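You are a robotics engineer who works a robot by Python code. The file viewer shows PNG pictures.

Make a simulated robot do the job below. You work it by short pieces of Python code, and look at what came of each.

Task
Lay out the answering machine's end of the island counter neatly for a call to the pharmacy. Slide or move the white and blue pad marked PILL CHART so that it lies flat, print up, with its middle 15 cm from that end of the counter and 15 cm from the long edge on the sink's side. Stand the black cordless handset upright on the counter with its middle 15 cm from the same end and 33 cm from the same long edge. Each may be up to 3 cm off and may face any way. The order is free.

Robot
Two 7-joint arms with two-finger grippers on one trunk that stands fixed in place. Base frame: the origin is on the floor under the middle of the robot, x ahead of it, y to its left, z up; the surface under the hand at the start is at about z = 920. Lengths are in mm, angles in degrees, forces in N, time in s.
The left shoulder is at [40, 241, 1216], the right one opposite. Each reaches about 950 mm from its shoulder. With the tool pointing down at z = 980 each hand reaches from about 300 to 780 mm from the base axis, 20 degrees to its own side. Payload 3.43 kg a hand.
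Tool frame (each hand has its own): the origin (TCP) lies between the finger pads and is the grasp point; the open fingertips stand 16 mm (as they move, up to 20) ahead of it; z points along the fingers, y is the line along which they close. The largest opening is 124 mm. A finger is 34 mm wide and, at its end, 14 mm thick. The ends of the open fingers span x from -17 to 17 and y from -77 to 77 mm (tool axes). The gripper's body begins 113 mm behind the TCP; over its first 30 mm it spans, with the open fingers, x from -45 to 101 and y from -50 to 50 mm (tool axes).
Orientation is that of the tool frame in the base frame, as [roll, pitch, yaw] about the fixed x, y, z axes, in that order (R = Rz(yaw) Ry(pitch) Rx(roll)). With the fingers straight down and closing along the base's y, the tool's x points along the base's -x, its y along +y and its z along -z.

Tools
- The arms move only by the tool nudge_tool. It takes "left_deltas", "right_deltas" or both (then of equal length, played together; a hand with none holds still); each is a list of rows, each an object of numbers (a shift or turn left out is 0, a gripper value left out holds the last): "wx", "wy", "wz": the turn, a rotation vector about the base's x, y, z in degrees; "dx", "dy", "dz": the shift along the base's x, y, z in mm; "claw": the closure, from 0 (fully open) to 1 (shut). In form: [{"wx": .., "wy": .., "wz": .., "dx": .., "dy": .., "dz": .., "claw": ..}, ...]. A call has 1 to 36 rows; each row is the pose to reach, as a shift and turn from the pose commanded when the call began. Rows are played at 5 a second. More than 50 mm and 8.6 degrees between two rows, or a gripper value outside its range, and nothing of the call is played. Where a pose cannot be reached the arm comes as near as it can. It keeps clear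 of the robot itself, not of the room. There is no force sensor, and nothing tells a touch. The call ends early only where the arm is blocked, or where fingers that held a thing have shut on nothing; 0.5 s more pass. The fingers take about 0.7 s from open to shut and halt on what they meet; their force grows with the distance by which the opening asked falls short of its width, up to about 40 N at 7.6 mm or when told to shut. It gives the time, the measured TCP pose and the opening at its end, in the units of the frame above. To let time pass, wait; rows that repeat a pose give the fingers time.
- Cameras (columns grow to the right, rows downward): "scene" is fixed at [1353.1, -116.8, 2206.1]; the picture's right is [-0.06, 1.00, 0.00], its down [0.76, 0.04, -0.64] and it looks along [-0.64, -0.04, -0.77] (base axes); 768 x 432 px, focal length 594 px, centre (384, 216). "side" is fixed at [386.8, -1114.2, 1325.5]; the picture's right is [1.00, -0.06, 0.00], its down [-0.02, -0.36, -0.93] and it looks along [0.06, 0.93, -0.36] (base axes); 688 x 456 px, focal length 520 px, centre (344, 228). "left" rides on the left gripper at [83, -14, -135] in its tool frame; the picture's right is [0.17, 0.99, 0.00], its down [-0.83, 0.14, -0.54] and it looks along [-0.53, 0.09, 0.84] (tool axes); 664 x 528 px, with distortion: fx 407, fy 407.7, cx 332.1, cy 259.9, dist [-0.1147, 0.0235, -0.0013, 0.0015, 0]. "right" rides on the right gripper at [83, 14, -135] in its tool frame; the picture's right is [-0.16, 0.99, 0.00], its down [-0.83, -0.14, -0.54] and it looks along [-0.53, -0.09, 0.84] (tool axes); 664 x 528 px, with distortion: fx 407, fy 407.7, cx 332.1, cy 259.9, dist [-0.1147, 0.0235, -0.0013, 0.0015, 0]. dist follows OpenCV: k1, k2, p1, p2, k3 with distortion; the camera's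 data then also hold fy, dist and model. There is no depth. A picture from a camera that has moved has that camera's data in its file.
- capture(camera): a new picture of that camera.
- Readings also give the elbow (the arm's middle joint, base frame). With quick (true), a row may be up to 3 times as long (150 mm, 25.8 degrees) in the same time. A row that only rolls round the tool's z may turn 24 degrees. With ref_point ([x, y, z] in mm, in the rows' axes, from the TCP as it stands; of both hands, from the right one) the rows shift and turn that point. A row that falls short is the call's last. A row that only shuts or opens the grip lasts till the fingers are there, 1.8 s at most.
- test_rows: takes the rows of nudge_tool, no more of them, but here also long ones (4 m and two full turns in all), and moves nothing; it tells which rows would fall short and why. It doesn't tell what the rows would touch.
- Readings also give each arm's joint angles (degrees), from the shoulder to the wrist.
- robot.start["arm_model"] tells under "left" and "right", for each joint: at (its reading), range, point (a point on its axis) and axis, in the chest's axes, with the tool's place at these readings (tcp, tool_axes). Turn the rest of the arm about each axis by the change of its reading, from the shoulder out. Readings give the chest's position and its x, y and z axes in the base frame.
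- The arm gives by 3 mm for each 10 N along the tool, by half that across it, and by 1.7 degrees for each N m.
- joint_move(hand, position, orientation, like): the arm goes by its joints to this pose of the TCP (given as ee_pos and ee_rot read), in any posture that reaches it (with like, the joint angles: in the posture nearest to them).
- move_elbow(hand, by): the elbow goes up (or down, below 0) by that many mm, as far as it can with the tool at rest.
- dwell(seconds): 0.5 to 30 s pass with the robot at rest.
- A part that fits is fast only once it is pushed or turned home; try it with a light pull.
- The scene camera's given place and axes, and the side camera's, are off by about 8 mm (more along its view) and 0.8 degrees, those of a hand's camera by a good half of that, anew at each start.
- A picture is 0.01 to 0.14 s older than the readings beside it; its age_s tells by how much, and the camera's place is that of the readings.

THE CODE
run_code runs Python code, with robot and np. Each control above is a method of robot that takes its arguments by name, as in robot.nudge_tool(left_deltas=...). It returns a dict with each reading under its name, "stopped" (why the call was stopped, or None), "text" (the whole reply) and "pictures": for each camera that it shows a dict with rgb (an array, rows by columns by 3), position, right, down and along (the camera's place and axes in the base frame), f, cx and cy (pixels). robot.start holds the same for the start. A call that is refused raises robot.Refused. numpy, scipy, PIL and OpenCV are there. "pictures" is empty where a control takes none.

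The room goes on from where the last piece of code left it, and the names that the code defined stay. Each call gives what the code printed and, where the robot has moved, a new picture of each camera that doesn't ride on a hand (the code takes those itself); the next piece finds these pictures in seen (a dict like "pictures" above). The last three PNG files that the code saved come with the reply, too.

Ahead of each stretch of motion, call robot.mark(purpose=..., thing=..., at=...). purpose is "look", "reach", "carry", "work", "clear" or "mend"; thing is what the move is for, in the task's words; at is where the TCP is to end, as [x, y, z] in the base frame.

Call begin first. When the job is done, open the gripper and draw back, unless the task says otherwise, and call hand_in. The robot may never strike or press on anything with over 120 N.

Request:
begin()

```text
The code runs in /workdir/runs/start0.
time: 0.0
left_ee_pos: [339.5, -5.7, 1284.1]
left_ee_rot: [-179.9, 0.0, 150.9]
left_width: 123.9
left_joint angles: [129.0, 16.8, -81.4, 99.7, -93.3, 125.8, -163.5]
left_elbow: [316.6, 316.4, 1445.5]
right_ee_pos: [274.7, -311.7, 1226.9]
right_ee_rot: [179.9, -0.1, 150.6]
right_width: 123.9
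right_joint angles: [1.4, 117.1, 38.4, 129.7, -85.7, 122.2, -140.2]
right_elbow: [59.6, -559.5, 1399.0]
chest position: [0.3, 0.0, 1214.9]
chest axes: [[1.0, 0.0, 0.0], [0.0, 1.0, 0.0], [0.0, 0.0, 1.0]]
at 0 s; pictures: scene, side
```

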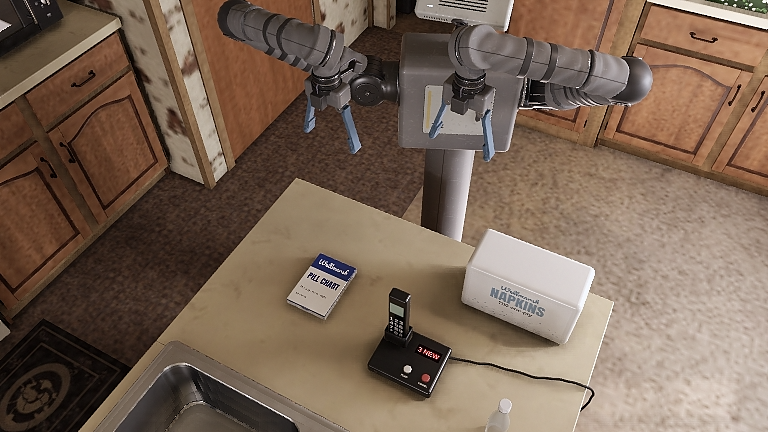

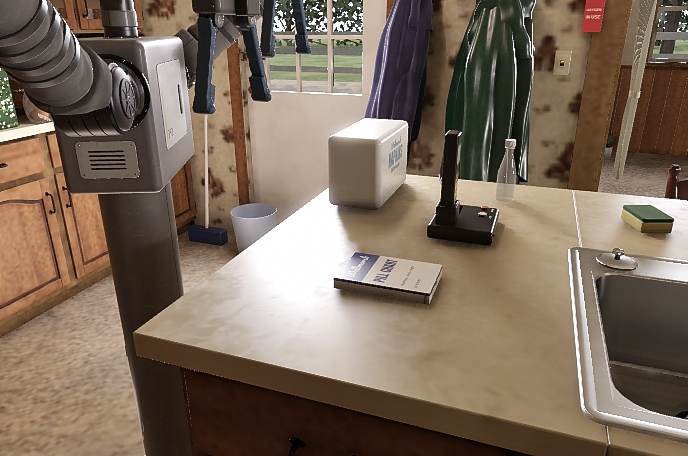

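```python
from PIL import Image
import cv2, json
print(robot.start.keys())
print(robot.start['text'])
print(robot.start['arm_model'])
P=robot.start['pictures']
for k,v in P.items():
    print(k,{a:b for a,b in v.items() if a!='rgb'})
def up(p,box,s,name):
    im=Image.fromarray(p['rgb']).crop(box)
    im=im.resize((im.width*s,im.height*s),Image.BICUBIC); im.save(name)
up(P['scene'],(60,150,640,432),3,'a.png')
up(P['side'],(100,100,688,456),3,'b.png')
```

```text
dict_keys(['stopped', 'text', 'time', 'left_ee_pos', 'left_ee_rot', 'left_width', 'left_joint angles', 'left_elbow', 'right_ee_pos', 'right_ee_rot', 'right_width', 'right_joint angles', 'right_elbow', 'chest position', 'chest axes', 'pictures', 'arm_model'])
time: 0.0
left_ee_pos: [339.5, -5.7, 1284.1]
left_ee_rot: [-179.9, 0.0, 150.9]
left_width: 123.9
left_joint angles: [129.0, 16.8, -81.4, 99.7, -93.3, 125.8, -163.5]
left_elbow: [316.6, 316.4, 1445.5]
right_ee_pos: [274.7, -311.7, 1226.9]
right_ee_rot: [179.9, -0.1, 150.6]
right_width: 123.9
right_joint angles: [1.4, 117.1, 38.4, 129.7, -85.7, 122.2, -140.2]
right_elbow: [59.6, -559.5, 1399.0]
chest position: [0.3, 0.0, 1214.9]
chest axes: [[1.0, 0.0, 0.0], [0.0, 1.0, 0.0], [0.0, 0.0, 1.0]]
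{'left': {'at': [129.0, 16.81, -81.41, 99.72, -93.35, 125.8, -163.5], 'range': [[-66.0, 170.0], [-23.0, 147.0], [-147.0, 147.0], [2.0, 144.0], [-164.0, 164.0], [-164.0, 164.0], [-172.0, 172.0]], 'point': [[40.0, 168.3, 0.0], [40.0, 241.2, 0.0], [121.7, 273.0, 66.2], [316.5, 317.6, 229.9], [340.2, 217.0, 270.2], [340.4, -5.1, 313.2], [340.4, -5.2, 258.2]], 'axis': [[0.0, -1.0, 0.0], [-0.6293, 0.0, 0.7772], [-0.7439, -0.2893, -0.6024], [0.6558, -0.1429, -0.7413], [-0.0009, 0.9818, -0.19], [0.619, 0.6066, 0.4989], [0.0004, 0.0017, 1.0]], 'slides': [False, False, False, False, False, False, False], 'tcp': [340.3, -5.5, 68.2], 'tool_axes': [[-0.8737, 0.4865, -0.0005], [0.4865, 0.8737, -0.0017], [-0.0004, -0.0017, -1.0]]}, 'right': {'at': [1.42, 117.07, 38.44, 129.7, -85.74, 122.19, -140.21], 'range': [[-66.0, 170.0], [-23.0, 147.0], [-147.0, 147.0], [2.0, 144.0], [-164.0, 164.0], [-164.0, 164.0], [-172.0, 172.0]], 'point': [[40.0, -168.4, 0.0], [40.0, -241.3, 0.0], [38.8, -339.1, 50.0], [59.9, -558.6, 184.5], [138.8, -490.6, 222.9], [274.3, -312.6, 256.8], [274.3, -312.6, 201.8]], 'axis': [[0.0, -1.0, 0.0], [-0.9997, 0.0, -0.0247], [-0.0112, -0.8905, 0.4549], [-0.6387, 0.3564, 0.6819], [0.5991, 0.7865, 0.1501], [-0.1583, 0.8519, -0.4993], [0.0, 0.001, -1.0]], 'slides': [False, False, False, False, False, False, False], 'tcp': [274.3, -312.4, 11.8], 'tool_axes': [[-0.8725, 0.4887, 0.0005], [0.4887, 0.8725, 0.0009], [0.0, 0.001, -1.0]]}}
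scene {'position': array([1353.1, -116.8, 2206.1]), 'right': array([-0.0563,  0.9984,  0.    ]), 'down': array([ 0.7645,  0.0431, -0.6432]), 'along': array([-0.6422, -0.0362, -0.7657]), 'f': 593.5, 'cx': 384.0, 'cy': 216.0, 'age_s': 0.053}
right {'position': array([ 209.2, -259.4, 1363.8]), 'right': array([ 0.6271,  0.7789, -0.    ]), 'down': array([ 0.6559, -0.528 ,  0.5395]), 'along': array([ 0.4202, -0.3383, -0.842 ]), 'f': 407.0, 'cx': 332.1, 'cy': 259.9, 'fy': 407.7, 'dist': array([-0.1147,  0.0235, -0.0013,  0.0015,  0.    ]), 'model': 'radial', 'age_s': 0.025}
left {'position': array([ 259.5,   24. , 1419.6]), 'right': array([ 0.3361,  0.9418, -0.0021]), 'down': array([ 0.7934, -0.2819,  0.5395]), 'along': array([ 0.5075, -0.183 , -0.842 ]), 'f': 407.0, 'cx': 332.1, 'cy': 259.9, 'fy': 407.7, 'dist': array([-0.1147,  0.0235, -0.0013,  0.0015,  0.    ]), 'model': 'radial', 'age_s': 0.02}
side {'position': array([  386.8, -1114.2,  1325.5]), 'right': array([ 0.9982, -0.0599,  0.    ]), 'down': array([-0.0218, -0.3633, -0.9314]), 'along': array([ 0.0558,  0.9297, -0.364 ]), 'f': 519.6, 'cx': 344.0, 'cy': 228.0, 'age_s': 0.049}
at 0 s; pictures: a.png, b.png
```

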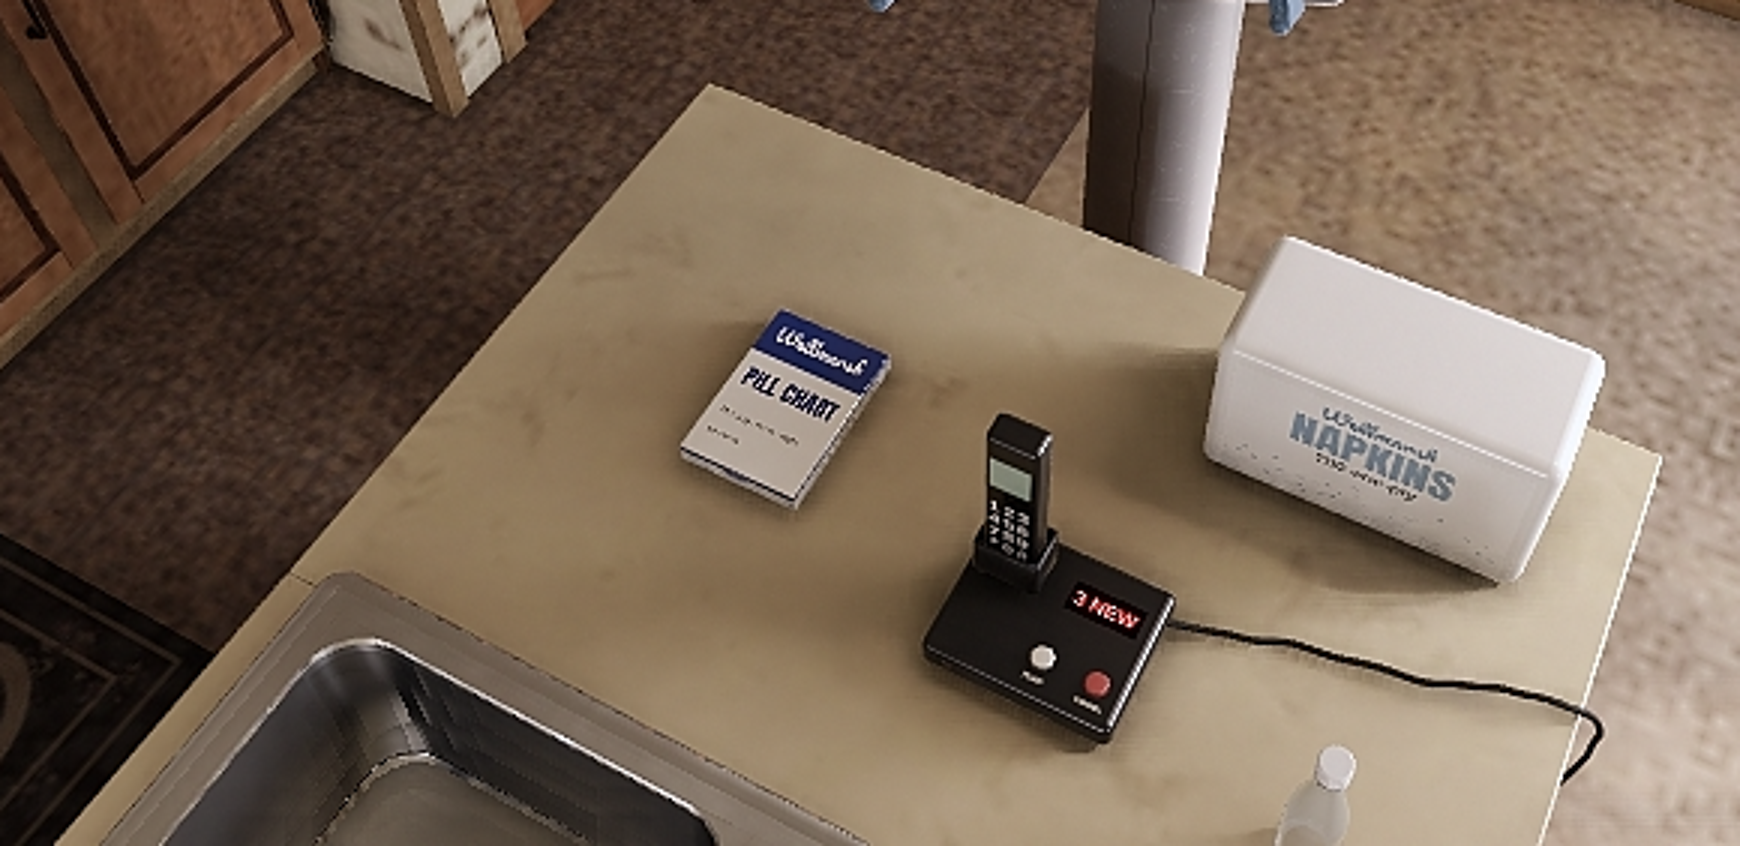

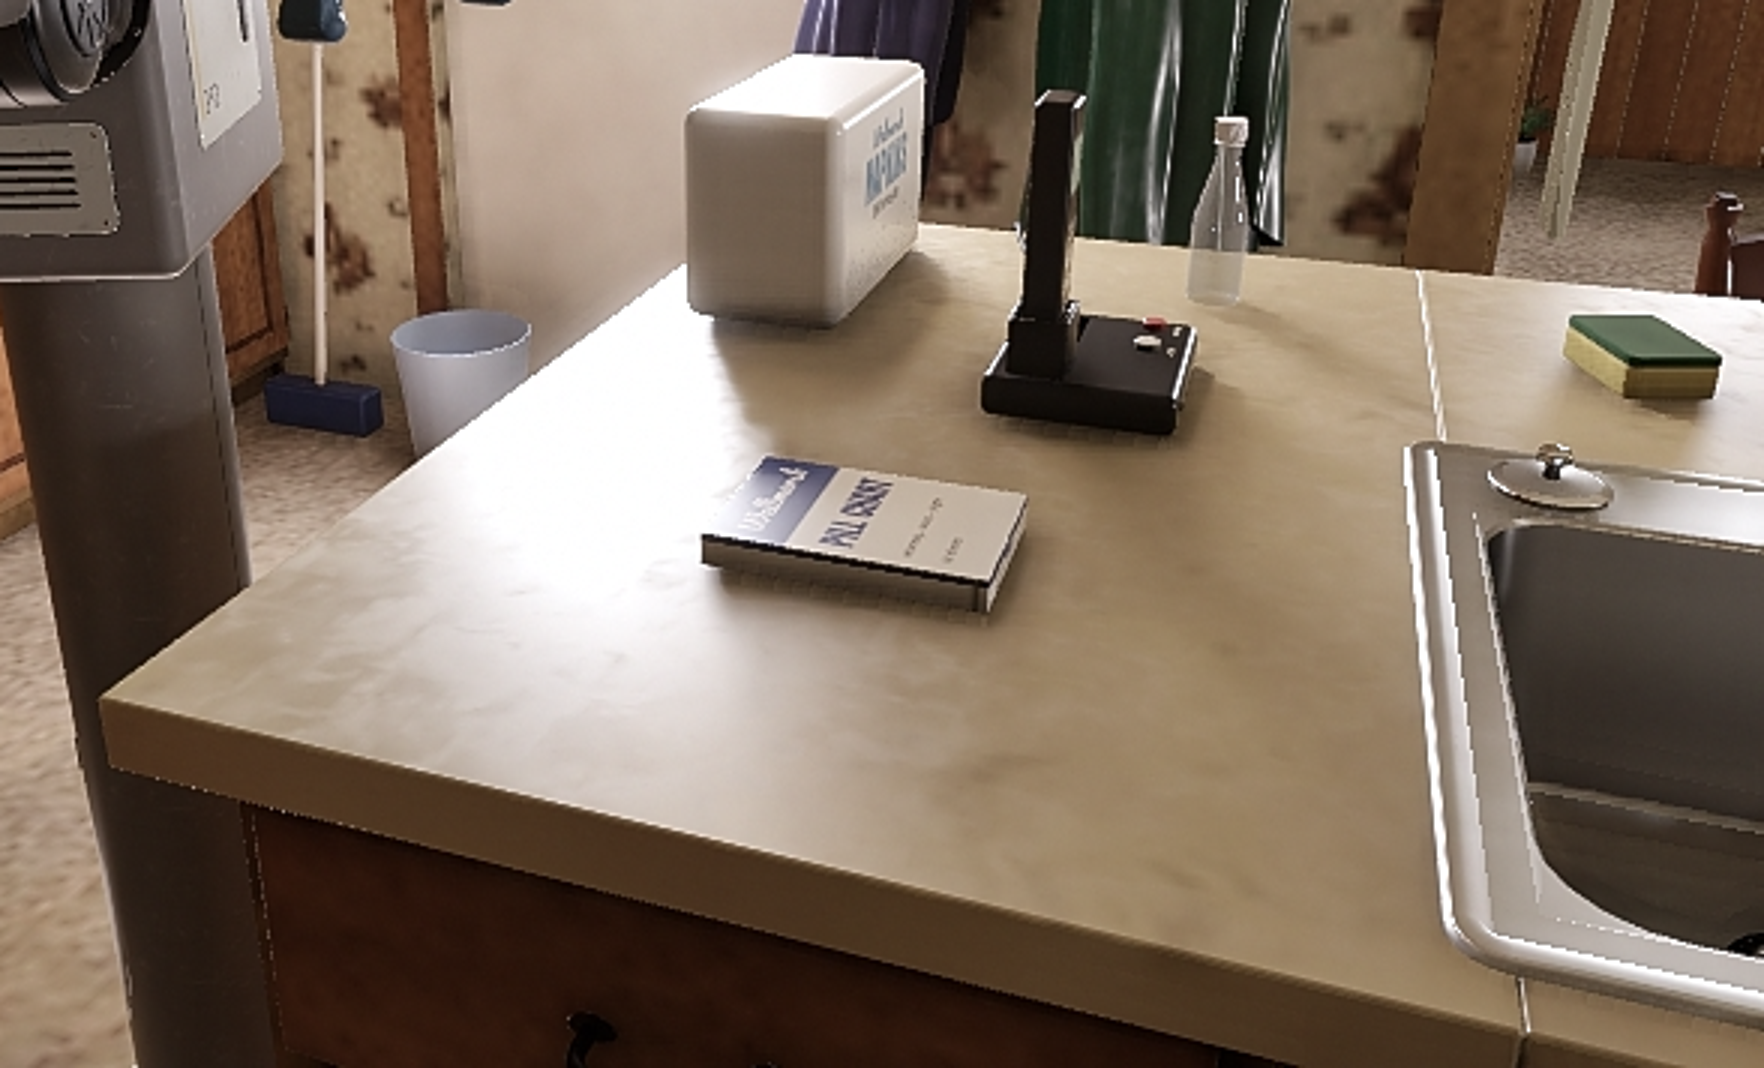

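```python
def ray(p,u,v):
    if 'dist' in p:
        K=np.array([[p['f'],0,p['cx']],[0,p['fy'],p['cy']],[0,0,1.]])
        x,y=cv2.undistortPointsIter(np.array([[[u,v]]],float),K,np.array(p['dist']),None,None,(3,100,1e-9))[0,0]
    else:
        x=(u-p['cx'])/p['f'];y=(v-p['cy'])/p['f']
    d=x*np.array(p['right'])+y*np.array(p['down'])+np.array(p['along'])
    return np.array(p['position'],float),d/np.linalg.norm(d)
def onz(p,u,v,z=920):
    o,d=ray(p,u,v);return o+d*(z-o[2])/d[2]
def proj(p,X):
    X=np.atleast_2d(np.array(X,float))-p['position']
    c=X@np.array([p['right'],p['down'],p['along']]).T
    K=np.array([[p['f'],0,p['cx']],[0,p.get('fy',p['f']),p['cy']],[0,0,1.]])
    return cv2.projectPoints(c,np.zeros(3),np.zeros(3),K,np.array(p.get('dist',np.zeros(5)),float))[0][:,0]
def tri(*obs):
    A=np.zeros((3,3));b=np.zeros(3);rs=[]
    for p,u,v in obs:
        o,d=ray(p,u,v);M=np.eye(3)-np.outer(d,d);A+=M;b+=M@o;rs.append((o,M))
    X=np.linalg.solve(A,b)
    return X.round(1),[round(float(np.linalg.norm(M@(X-o))),1) for o,M in rs]
np.set_printoptions(suppress=True,precision=2)
S=P['scene'];D=P['side']
a=lambda x,y:(S,60+x/3,150+y/3)
b=lambda x,y:(D,100+x/3,100+y/3)
for n,s,d in [('corner',(710,84),(101,699)),('padTL',(781,309),(702,535)),('padTR',(889,353),(765,456)),('padBR',(796,500),(1027,493)),('padBL',(680,449),(989,585)),('seam',(290,573),(1525,1035)),('hs',(1020,433),(1062,95)),('cap',(1335,763),(1232,120))]:
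    print(n,tri(a(*s),b(*d)),onz(*a(*s)),onz(*b(*d)))
print(onz(*a(1661,456)))
up(P['right'],(0,0,664,528),2,'a.png');up(P['left'],(0,0,664,528),2,'b.png')
```

```text
corner (array([ 123.4, -450.4,  906.5]), [3.6, 3.6]) [ 140.94 -446.75  920.  ] [ 127.83 -467.61  920.  ]
padTL (array([ 418.6, -338.9,  930.6]), [2.5, 2.5]) [ 413.82 -341.23  920.  ] [ 417.58 -314.62  920.  ]
padTR (array([ 462. , -238.5,  932.8]), [2.7, 2.7]) [ 456.22 -240.43  920.  ] [ 462.44 -205.95  920.  ]
padBR (array([ 611.4, -301.3,  932.7]), [3.5, 3.5]) [ 607.78 -304.36  920.  ] [ 616.59 -270.41  920.  ]
padBL (array([ 566.8, -404.6,  929.8]), [3.4, 3.4]) [ 564.36 -407.94  920.  ] [ 569.04 -382.96  920.  ]
seam (array([ 692.1, -704.3,  911.9]), [1.1, 1.1]) [ 697.15 -701.29  920.  ] [ 685.42 -711.65  920.  ]
hs (array([ 663.3, -120.4, 1130.6]), [3.1, 3.1]) [ 532.36 -122.24  920.  ] [961.53 972.17 920.  ]
cap (array([ 865. ,   98.4, 1065.8]), [4.8, 4.8]) [807.95 123.27 920.  ] [1133.24  796.78  920.  ]
[524.74 416.86 920.  ]
at 0 s; pictures: a.png, b.png
```

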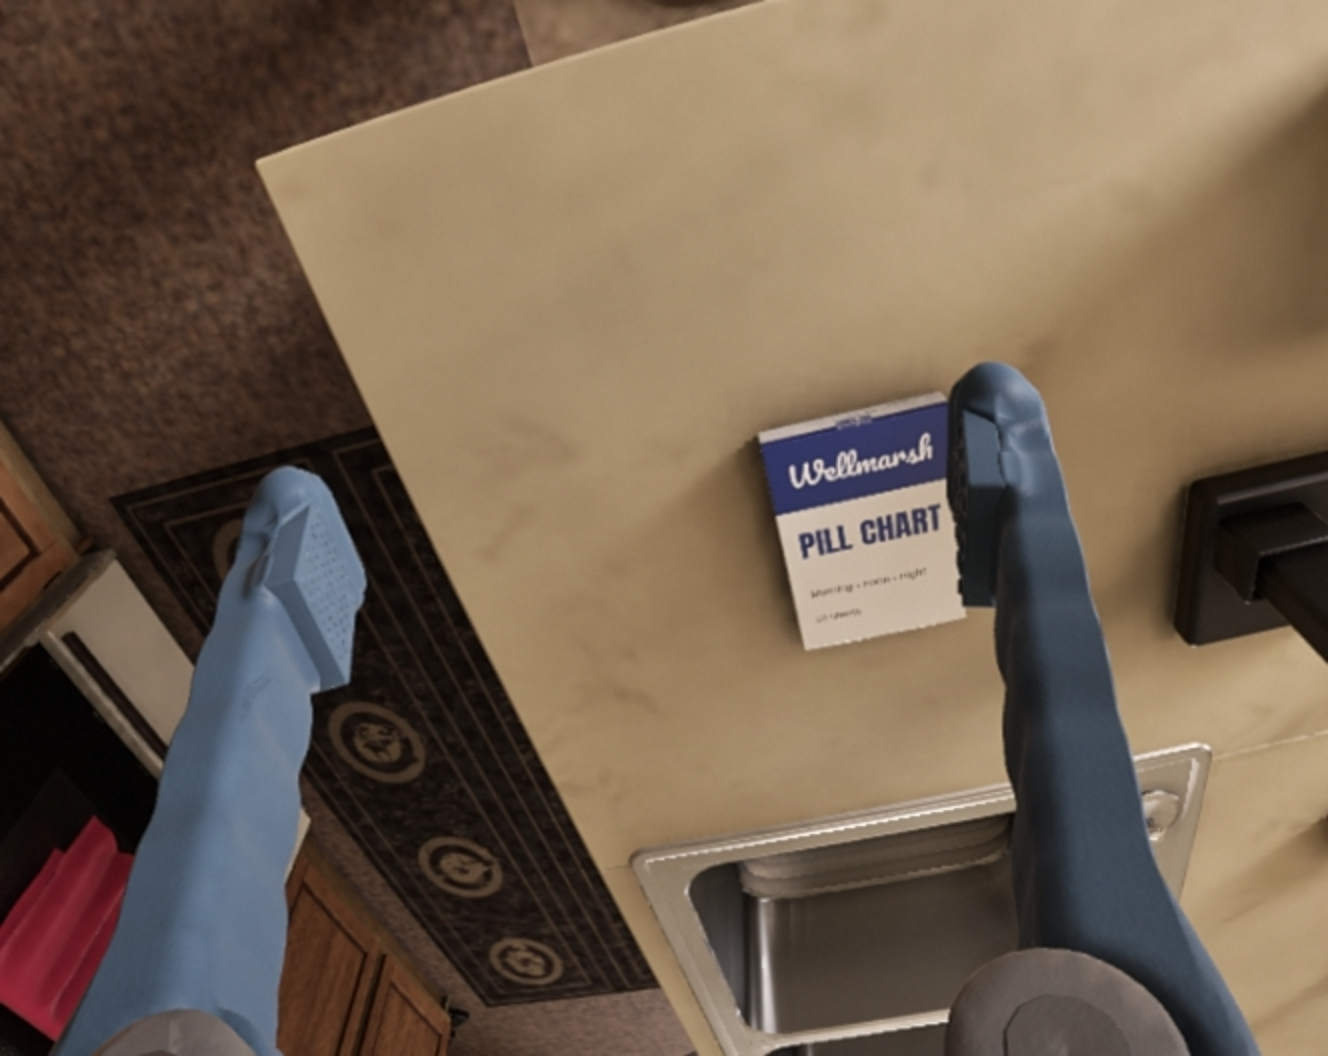

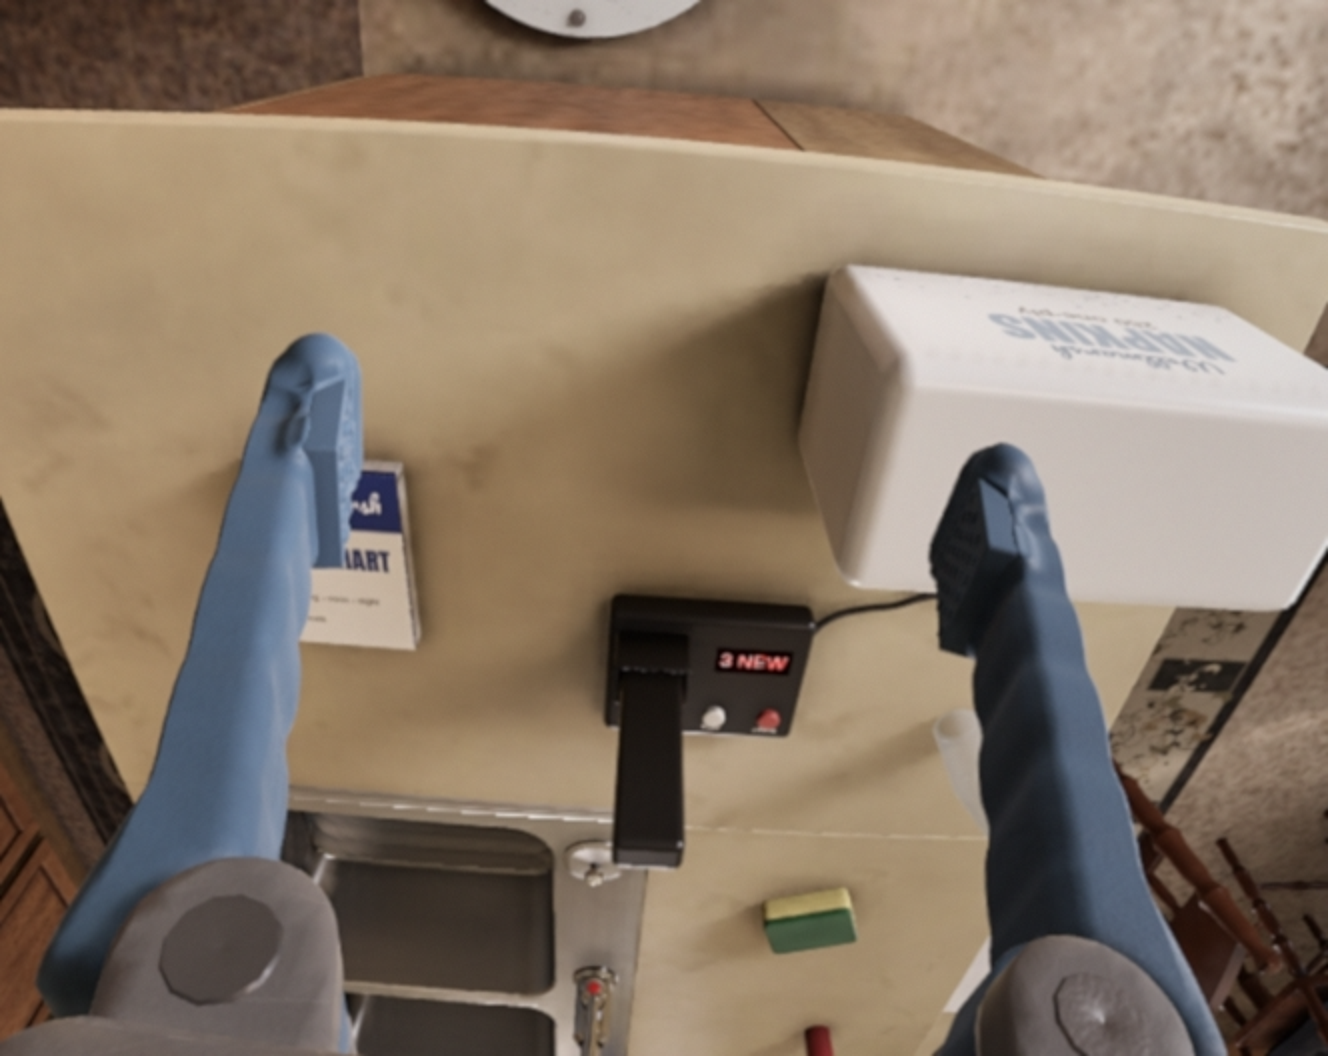

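```python
from PIL import ImageDraw
def zoom(p,box,s,gam=1.0,pts=None,step=10):
    arr=(255*(p['rgb']/255.)**gam).astype(np.uint8)
    im=Image.fromarray(arr).crop(box)
    im=im.resize((im.width*s,im.height*s),Image.BICUBIC)
    d=ImageDraw.Draw(im)
    for x in range(-(-box[0]//step)*step,box[2],step):
        d.line([((x-box[0])*s,0),((x-box[0])*s,8)],fill='red');d.text(((x-box[0])*s+2,8),str(x),fill='red')
    for y in range(-(-box[1]//step)*step,box[3],step):
        d.line([(0,(y-box[1])*s),(8,(y-box[1])*s)],fill='red');d.text((10,(y-box[1])*s-4),str(y),fill='red')
    if pts is not None:
        for u,v in pts:
            x=(u-box[0])*s;y=(v-box[1])*s
            d.ellipse([x-3,y-3,x+3,y+3],outline='lime')
    return im
def cat(ims,name):
    W=sum(i.width for i in ims);H=max(i.height for i in ims)
    o=Image.new('RGB',(W,H));x=0
    for i in ims:o.paste(i,(x,0));x+=i.width
    o.save(name)
L0=P['left'];R0=P['right']
cat([zoom(S,(360,280,460,405),8,.55),zoom(D,(415,120,510,255),8,.55)],'a.png')
cat([zoom(L0,(290,285,420,445),7,.55),zoom(R0,(574,210,664,350),7,.55)],'b.png')
cat([zoom(S,(275,245,370,330),8),zoom(D,(325,240,450,315),8)],'c.png')
```

```text
at 0 s; pictures: a.png, b.png, c.png
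```

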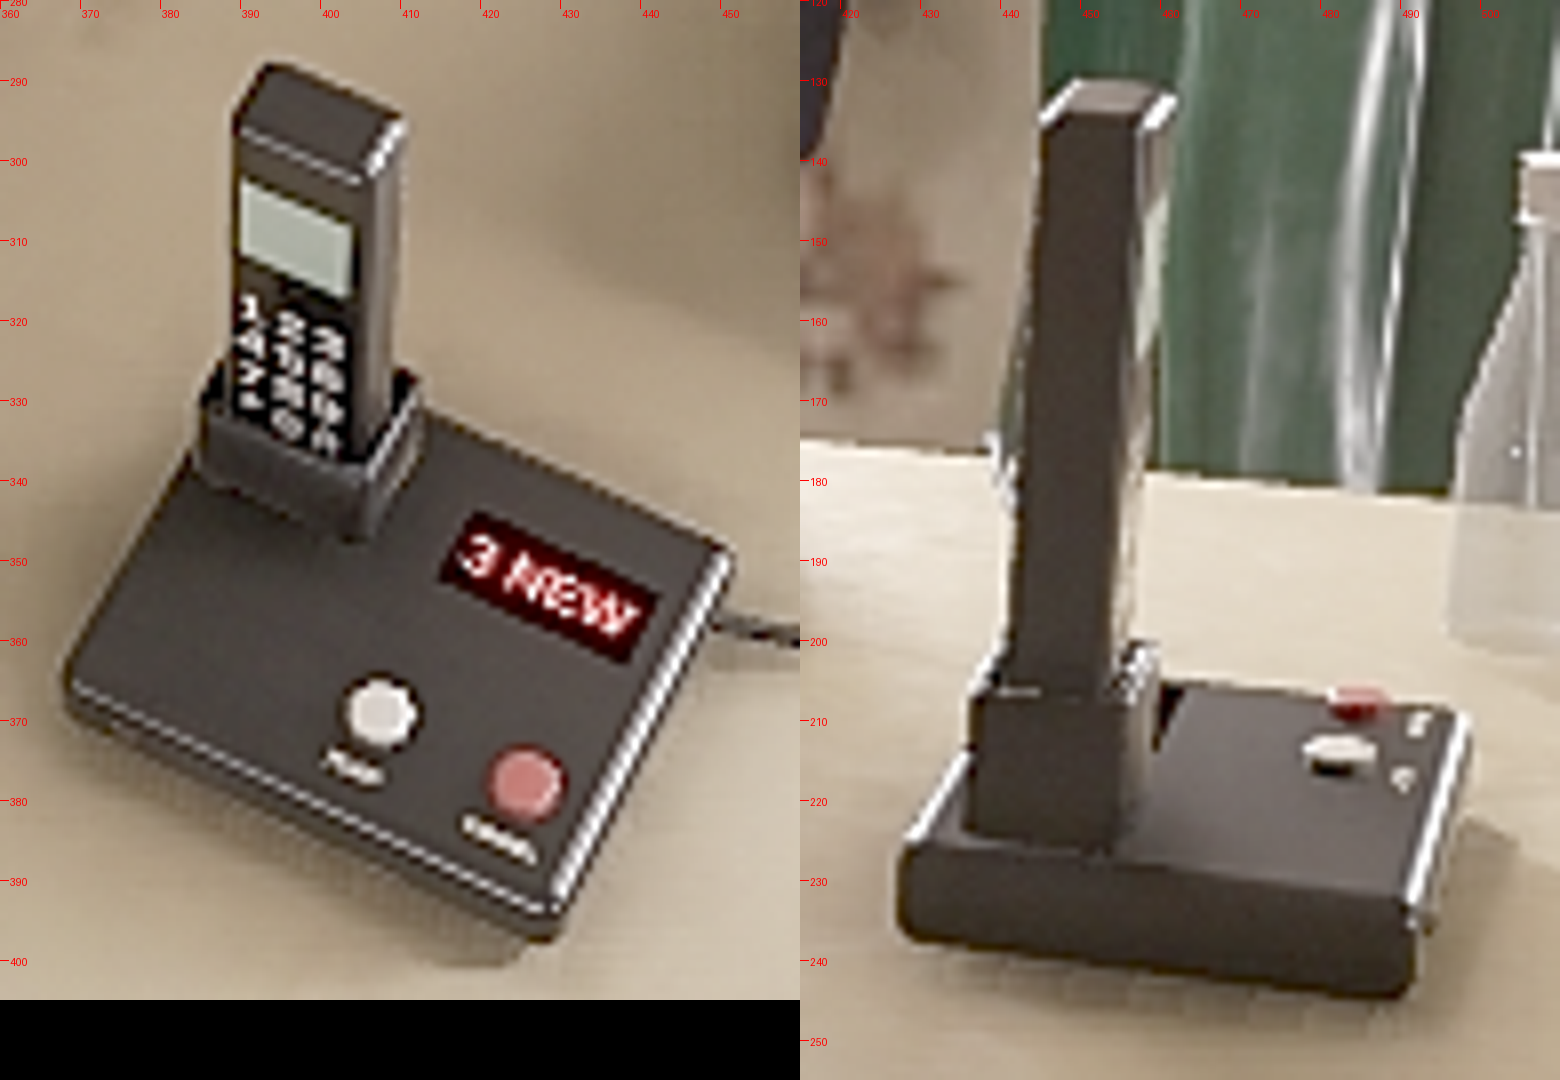

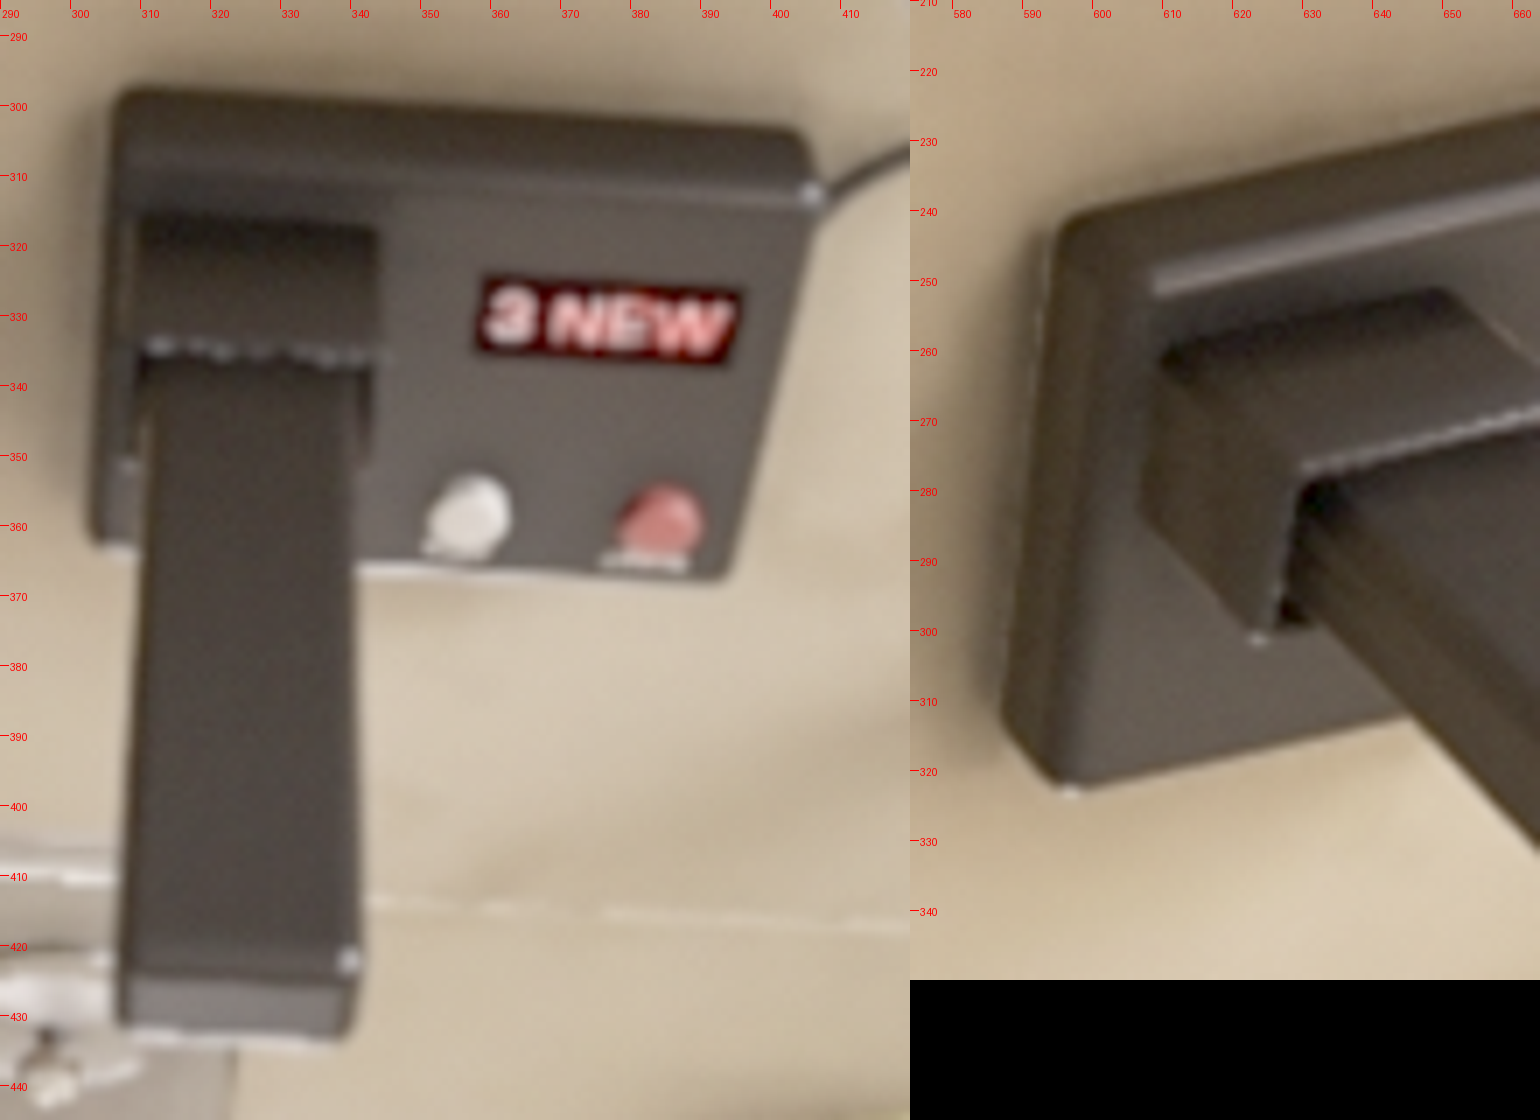

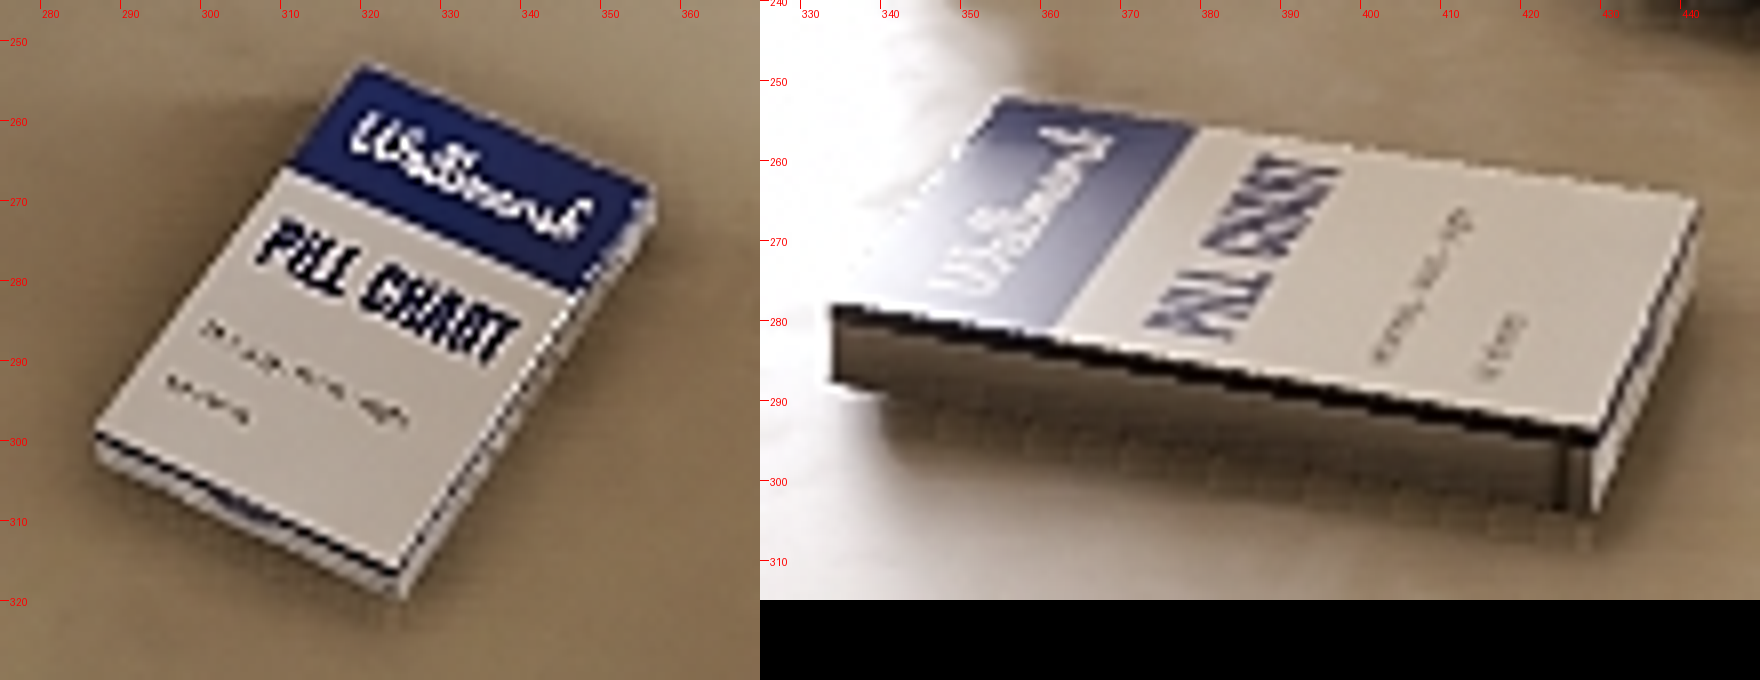

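```python
from scipy.spatial.transform import Rotation as Ro
def RR(rot): return Ro.from_euler('xyz',rot,degrees=True).as_matrix()
st=robot.start
tips={}
for h in ['left','right']:
    Rm=RR(st[h+'_ee_rot']);t=np.array(st[h+'_ee_pos'])
    for s in (1,-1): tips[h,s]=t+Rm@[0,s*69.5,16]
print(tips)
T=np.array(list(tips.values()))
print(proj(S,T),proj(D,T),proj(L0,T[:2]),proj(R0,T[2:]))
cat([zoom(S,(290,80,380,170),8,.7,proj(S,T)),zoom(S,(415,80,505,170),8,.7,proj(S,T))],'a.png')
cat([zoom(D,(180,0,325,125),8,.7,proj(D,T))],'b.png')
cat([zoom(R0,(370,170,530,335),6,1,proj(R0,T[2:])),zoom(L0,(120,160,220,335),6,1,proj(L0,T[:2]))],'c.png')
```

```text
{('left', 1): array([ 373.29,   55.  , 1267.98]), ('left', -1): array([ 305.69,  -66.45, 1268.22]), ('right', 1): array([ 308.81, -251.11, 1211.02]), ('right', -1): array([ 240.57, -372.21, 1210.78])}
[[484.3  154.82]
 [430.68 132.53]
 [352.91 148.24]
 [307.16 127.59]] [[304.8   53.94]
 [268.6   57.22]
 [263.84 101.01]
 [207.24 113.42]] [[483.37 259.24]
 [167.27 213.28]] [[496.33 208.59]
 [180.78 254.45]]
at 0 s; pictures: a.png, b.png, c.png
```

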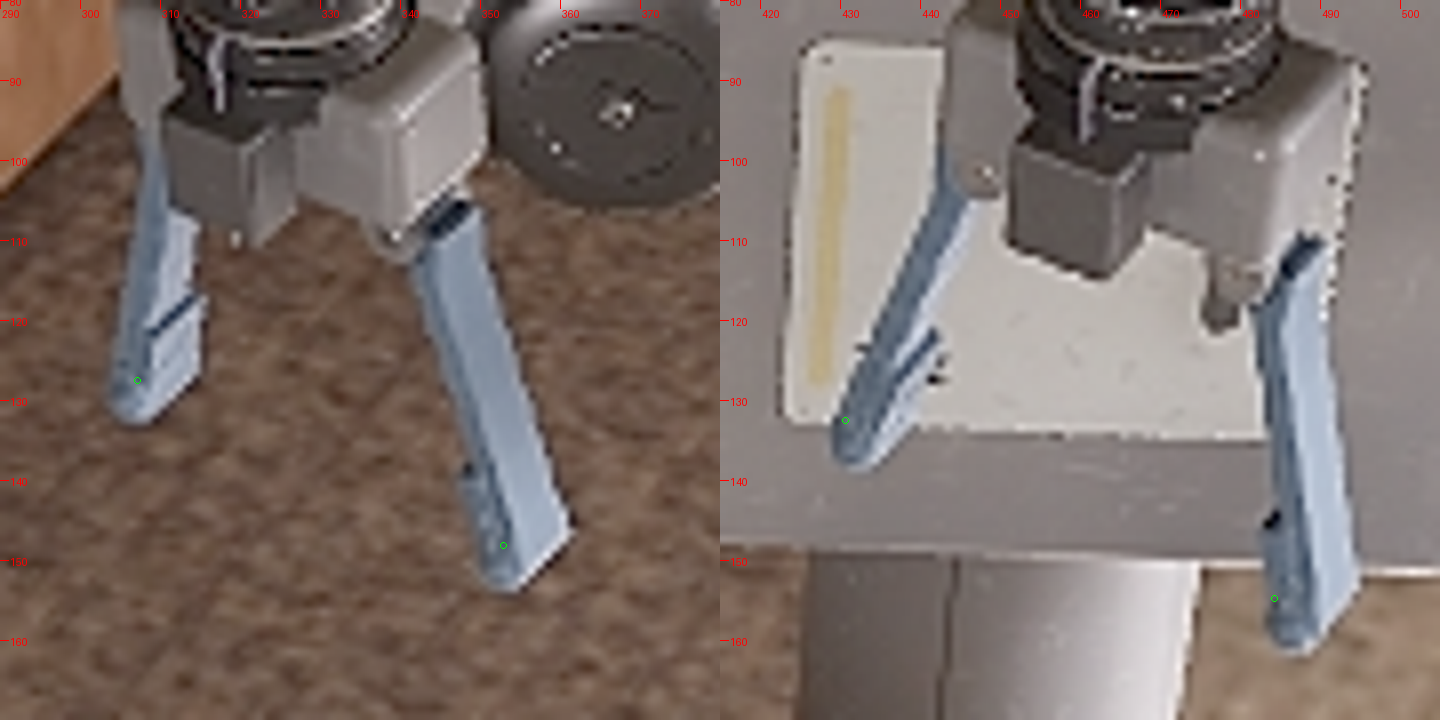

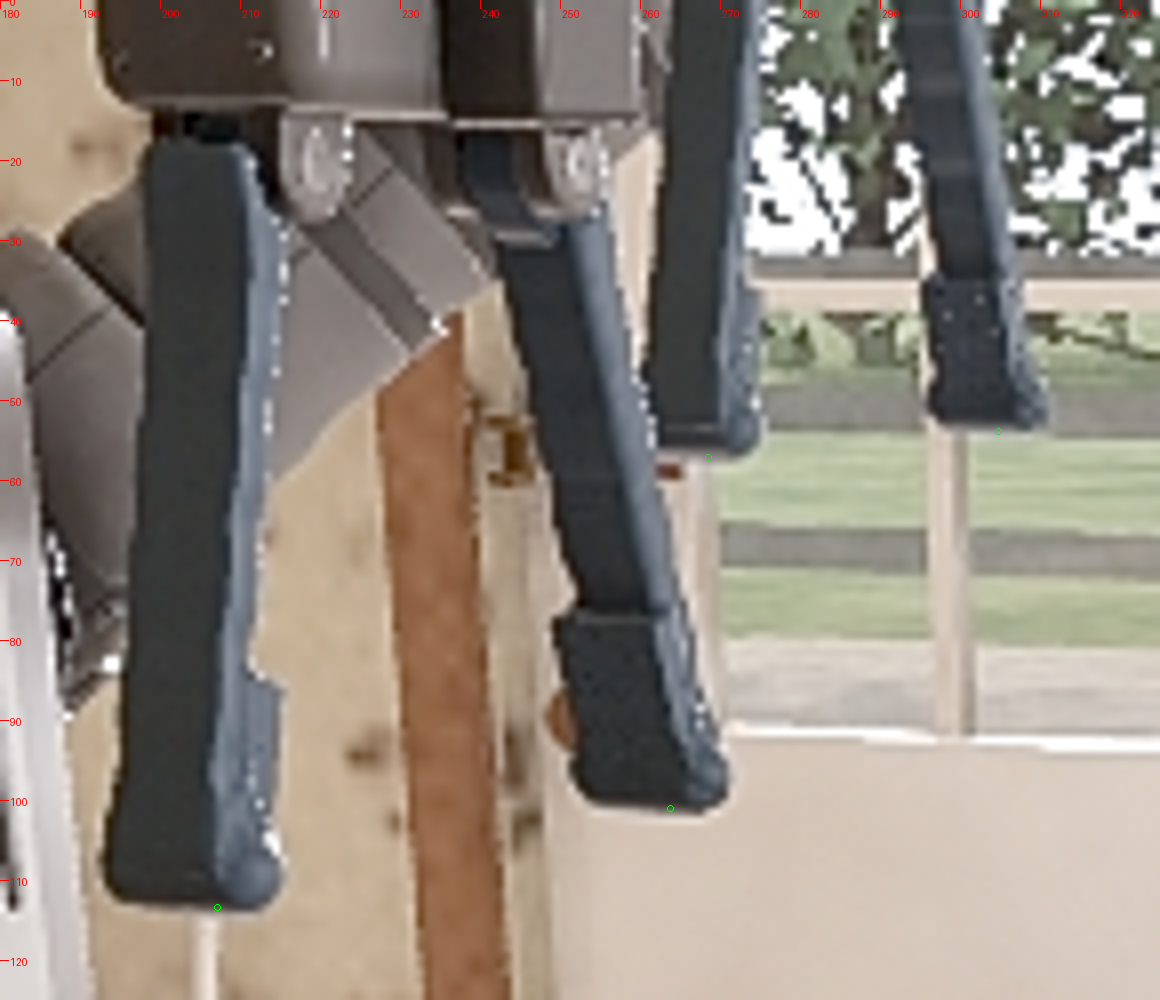

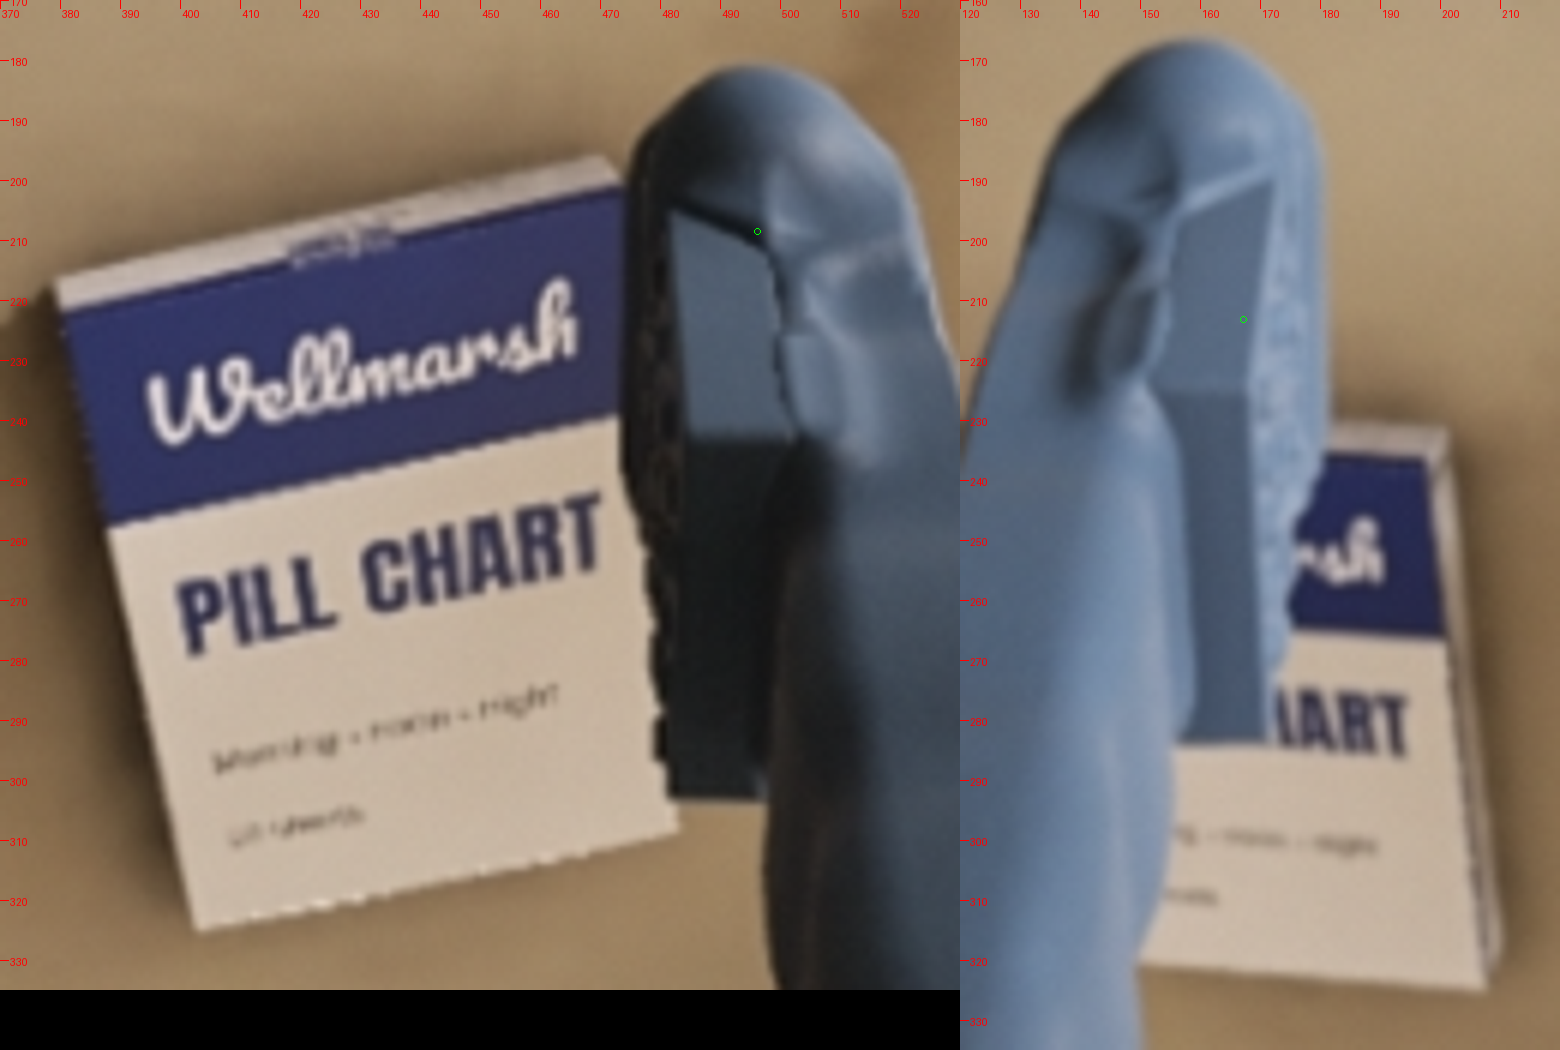

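```python
from scipy.optimize import least_squares
def corr(p,c):
    q=dict(p);A=np.array([p['right'],p['down'],p['along']])
    q['position']=np.array(p['position'])+c[:3]@A
    B=Ro.from_rotvec(np.radians(c[3:6])).as_matrix()@A
    q['right'],q['down'],q['along']=B
    return q
pics={'S':(S,0),'D':(D,1),'R0':(R0,2),'L0':(L0,3)}
obs=[]
def add(n,sig=0.7,**kw):
    for k,uv in kw.items(): obs.append((n,k,np.array(uv,float),sig))
add('corner',S=(296.7,178),D=(133.7,333),R0=(128,80.5))
add('corner2',S=(613.7,302))
add('seam',1.2,S=(156.7,341),D=(608.3,445),R0=(304,435))
add('pTL',S=(320.2,252.6),D=(333.8,277.8),R0=(381,222))
add('pTR',S=(356.5,268),D=(355.3,251.8),L0=(197.8,236))
add('pBR',S=(324.8,315.8),D=(442.3,264.8),R0=(483.2,308.5),L0=(207.8,325))
add('pBL',S=(286.7,298.3),D=(429.6,293.5),R0=(402.5,325.2))
add('pTLb',D=(334,287.7),R0=(379,216.3))
add('pTRb',R0=(470,195.7),L0=(201.5,231))
add('pBLb',D=(429,304.3),S=(287.3,302.3))
add('pBRb',S=(325.3,320))
add('blueL',S=(310.7,265.5),D=(361.3,282.2),R0=(387.8,258))
add('blueR',S=(347.5,282),D=(380,255.8),L0=(201,266.8))
add('white',S=(407.6,369),D=(482.4,213.5),L0=(357.3,360))
add('red',S=(425.7,378),D=(485,207.3),L0=(384.3,361.3))
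add('hTop',S=(399.6,295),D=(453.5,132.3),L0=(323.8,429))
add('hBL',1.2,S=(393.5,287),D=(445,134.5),L0=(306.3,423.5))
add('hBR',1.2,S=(410.8,294.5),D=(449,129.7),L0=(342,424.5))
add('hFL',1.2,S=(388.7,295.3),D=(458.5,135),L0=(306.7,432.7))
add('hFR',1.2,S=(406,303),D=(462,130.5),L0=(340.5,434.5))
add('cBL',1.2,D=(436,206.3),L0=(308,334.5),R0=(628.5,277))
add('cFL',1.2,S=(384.5,330.5),D=(455.5,207.5),R0=(623,302))
add('cBR',1.2,S=(412.7,327.5),L0=(345,336))
add('cBLb',1.2,D=(436,223),R0=(609,260.5),L0=(309.5,316))
add('dTL',S=(419.3,343.7),L0=(359,324))
add('dTR',S=(442.7,354.3),L0=(396.3,326.3))
add('dBR',S=(438.5,363.3),L0=(394,337.3))
add('dBL',S=(414.8,352.5),L0=(357.7,335))
add('tipRm',1,S=(309.5,127.8),D=(204.2,108.5))
add('tipRp',1,S=(355.7,148.6),D=(261.2,96.5))
add('tipLm',1,S=(434.2,133.2),D=(267.5,53.5))
add('tipLp',1,S=(489,155.5),D=(303.5,50.3))
known={}
for h,H in (('left','L'),('right','R')):
    for s,n in ((1,'p'),(-1,'m')): known['tip'+H+n]=np.array(st[h+'_ee_pos'])+RR(st[h+'_ee_rot'])@[0,s*69.5,9]
def struct(m):
    cx,cy,th,z0,W,sl,px,py,pth,pl,pw,pt=m
    u=np.array([np.cos(np.radians(th)),np.sin(np.radians(th)),0]);v=np.array([-u[1],u[0],0])
    c=np.array([cx,cy,z0]);o={'corner':c,'corner2':c+W*v,'seam':c+sl*u}
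    u=np.array([np.cos(np.radians(pth)),np.sin(np.radians(pth)),0]);v=np.array([-u[1],u[0],0])
    for n,i,j in (('TL',-1,-1),('TR',-1,1),('BR',1,1),('BL',1,-1)):
        o['p'+n+'b']=np.array([px,py,z0])+i*pl/2*u+j*pw/2*v;o['p'+n]=o['p'+n+'b']+[0,0,pt]
    return o
m0=np.array([135,-450,-24,920,950,620,515,-320,-23,160,110,15.])
def solve():
    free=sorted({o[0] for o in obs}-set(struct(m0))-set(known))
    X0=[tri(*[(pics[k][0],*uv) for nn,k,uv,s in obs if nn==n])[0] for n in free]
    def unpack(x):
        C=x[:24].reshape(4,6);m=x[24:36];pts=dict(known);pts.update(struct(m));pts.update(zip(free,x[36:].reshape(-1,3)));return C,m,pts
    def res(x):
        C,m,pts=unpack(x);q={k:corr(p,C[i]) for k,(p,i) in pics.items()}
        r=[(proj(q[k],pts[n])[0]-uv)/s for n,k,uv,s in obs]
        sg=np.array([[5,5,8,.5,.5,.5]]*2+[[3,3,4,.3,.3,.3]]*2)
        return np.concatenate(r+[(C/sg).ravel(),[(m[3]-920)/5]])
    sol=least_squares(res,np.r_[np.zeros(24),m0,np.ravel(X0)],loss='soft_l1',f_scale=2)
    C,m,pts=unpack(sol.x);sd=np.sqrt(np.diag(np.linalg.inv(sol.jac.T@sol.jac)))
    print(C,m,sd[24:36],sep='\n')
    for n in free:print(n,pts[n])
    r=sol.fun[:2*len(obs)].reshape(-1,2)
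    print([(o[0],o[1],(x*o[3]).round(1)) for o,x in zip(obs,r) if np.abs(x).max()>1.5])
    return C,m,pts
C,m,pts=solve()
```

```text
[[-1.18  1.18  4.89 -0.32  0.25  0.12]
 [ 0.78 -2.3  -1.91  0.21 -0.04 -0.37]
 [ 3.1  -3.67  4.73 -0.31 -0.23  0.12]
 [-0.4   3.06  1.4   0.11 -0.1   0.42]]
[ 123.79 -458.79  -24.03  916.97  951.31  618.1   511.62 -329.3   -23.97
  160.76  109.98   19.46]
[1.84 2.03 0.22 1.7  4.08 3.01 1.48 1.74 0.24 0.94 0.8  0.84]
blueL [ 460.03 -367.23  937.08]
blueR [ 504.45 -265.81  936.41]
cBL [ 632.25 -145.2   987.28]
cBLb [ 632.82 -146.21  948.37]
cBR [654.88 -96.65 986.42]
cFL [ 666.56 -161.48  987.21]
dBL [696.77 -88.58 945.1 ]
dBR [720.64 -34.86 945.19]
dTL [674.11 -79.27 946.51]
dTR [698.01 -25.5  946.35]
hBL [ 641.56 -143.31 1130.93]
hBR [ 658.09 -104.87 1130.76]
hFL [ 663.21 -151.59 1129.16]
hFR [ 679.94 -114.08 1129.37]
hTop [ 660.65 -128.57 1130.14]
red [761.22 -62.89 951.52]
white [ 742.45 -103.86  952.5 ]
[('seam', 'R0', array([-3.4,  0.3])), ('pTL', 'R0', array([-0.2,  1.3])), ('pTR', 'L0', array([-0.1,  1.8]))]
at 0 s; pictures: none, as the robot has not moved
```

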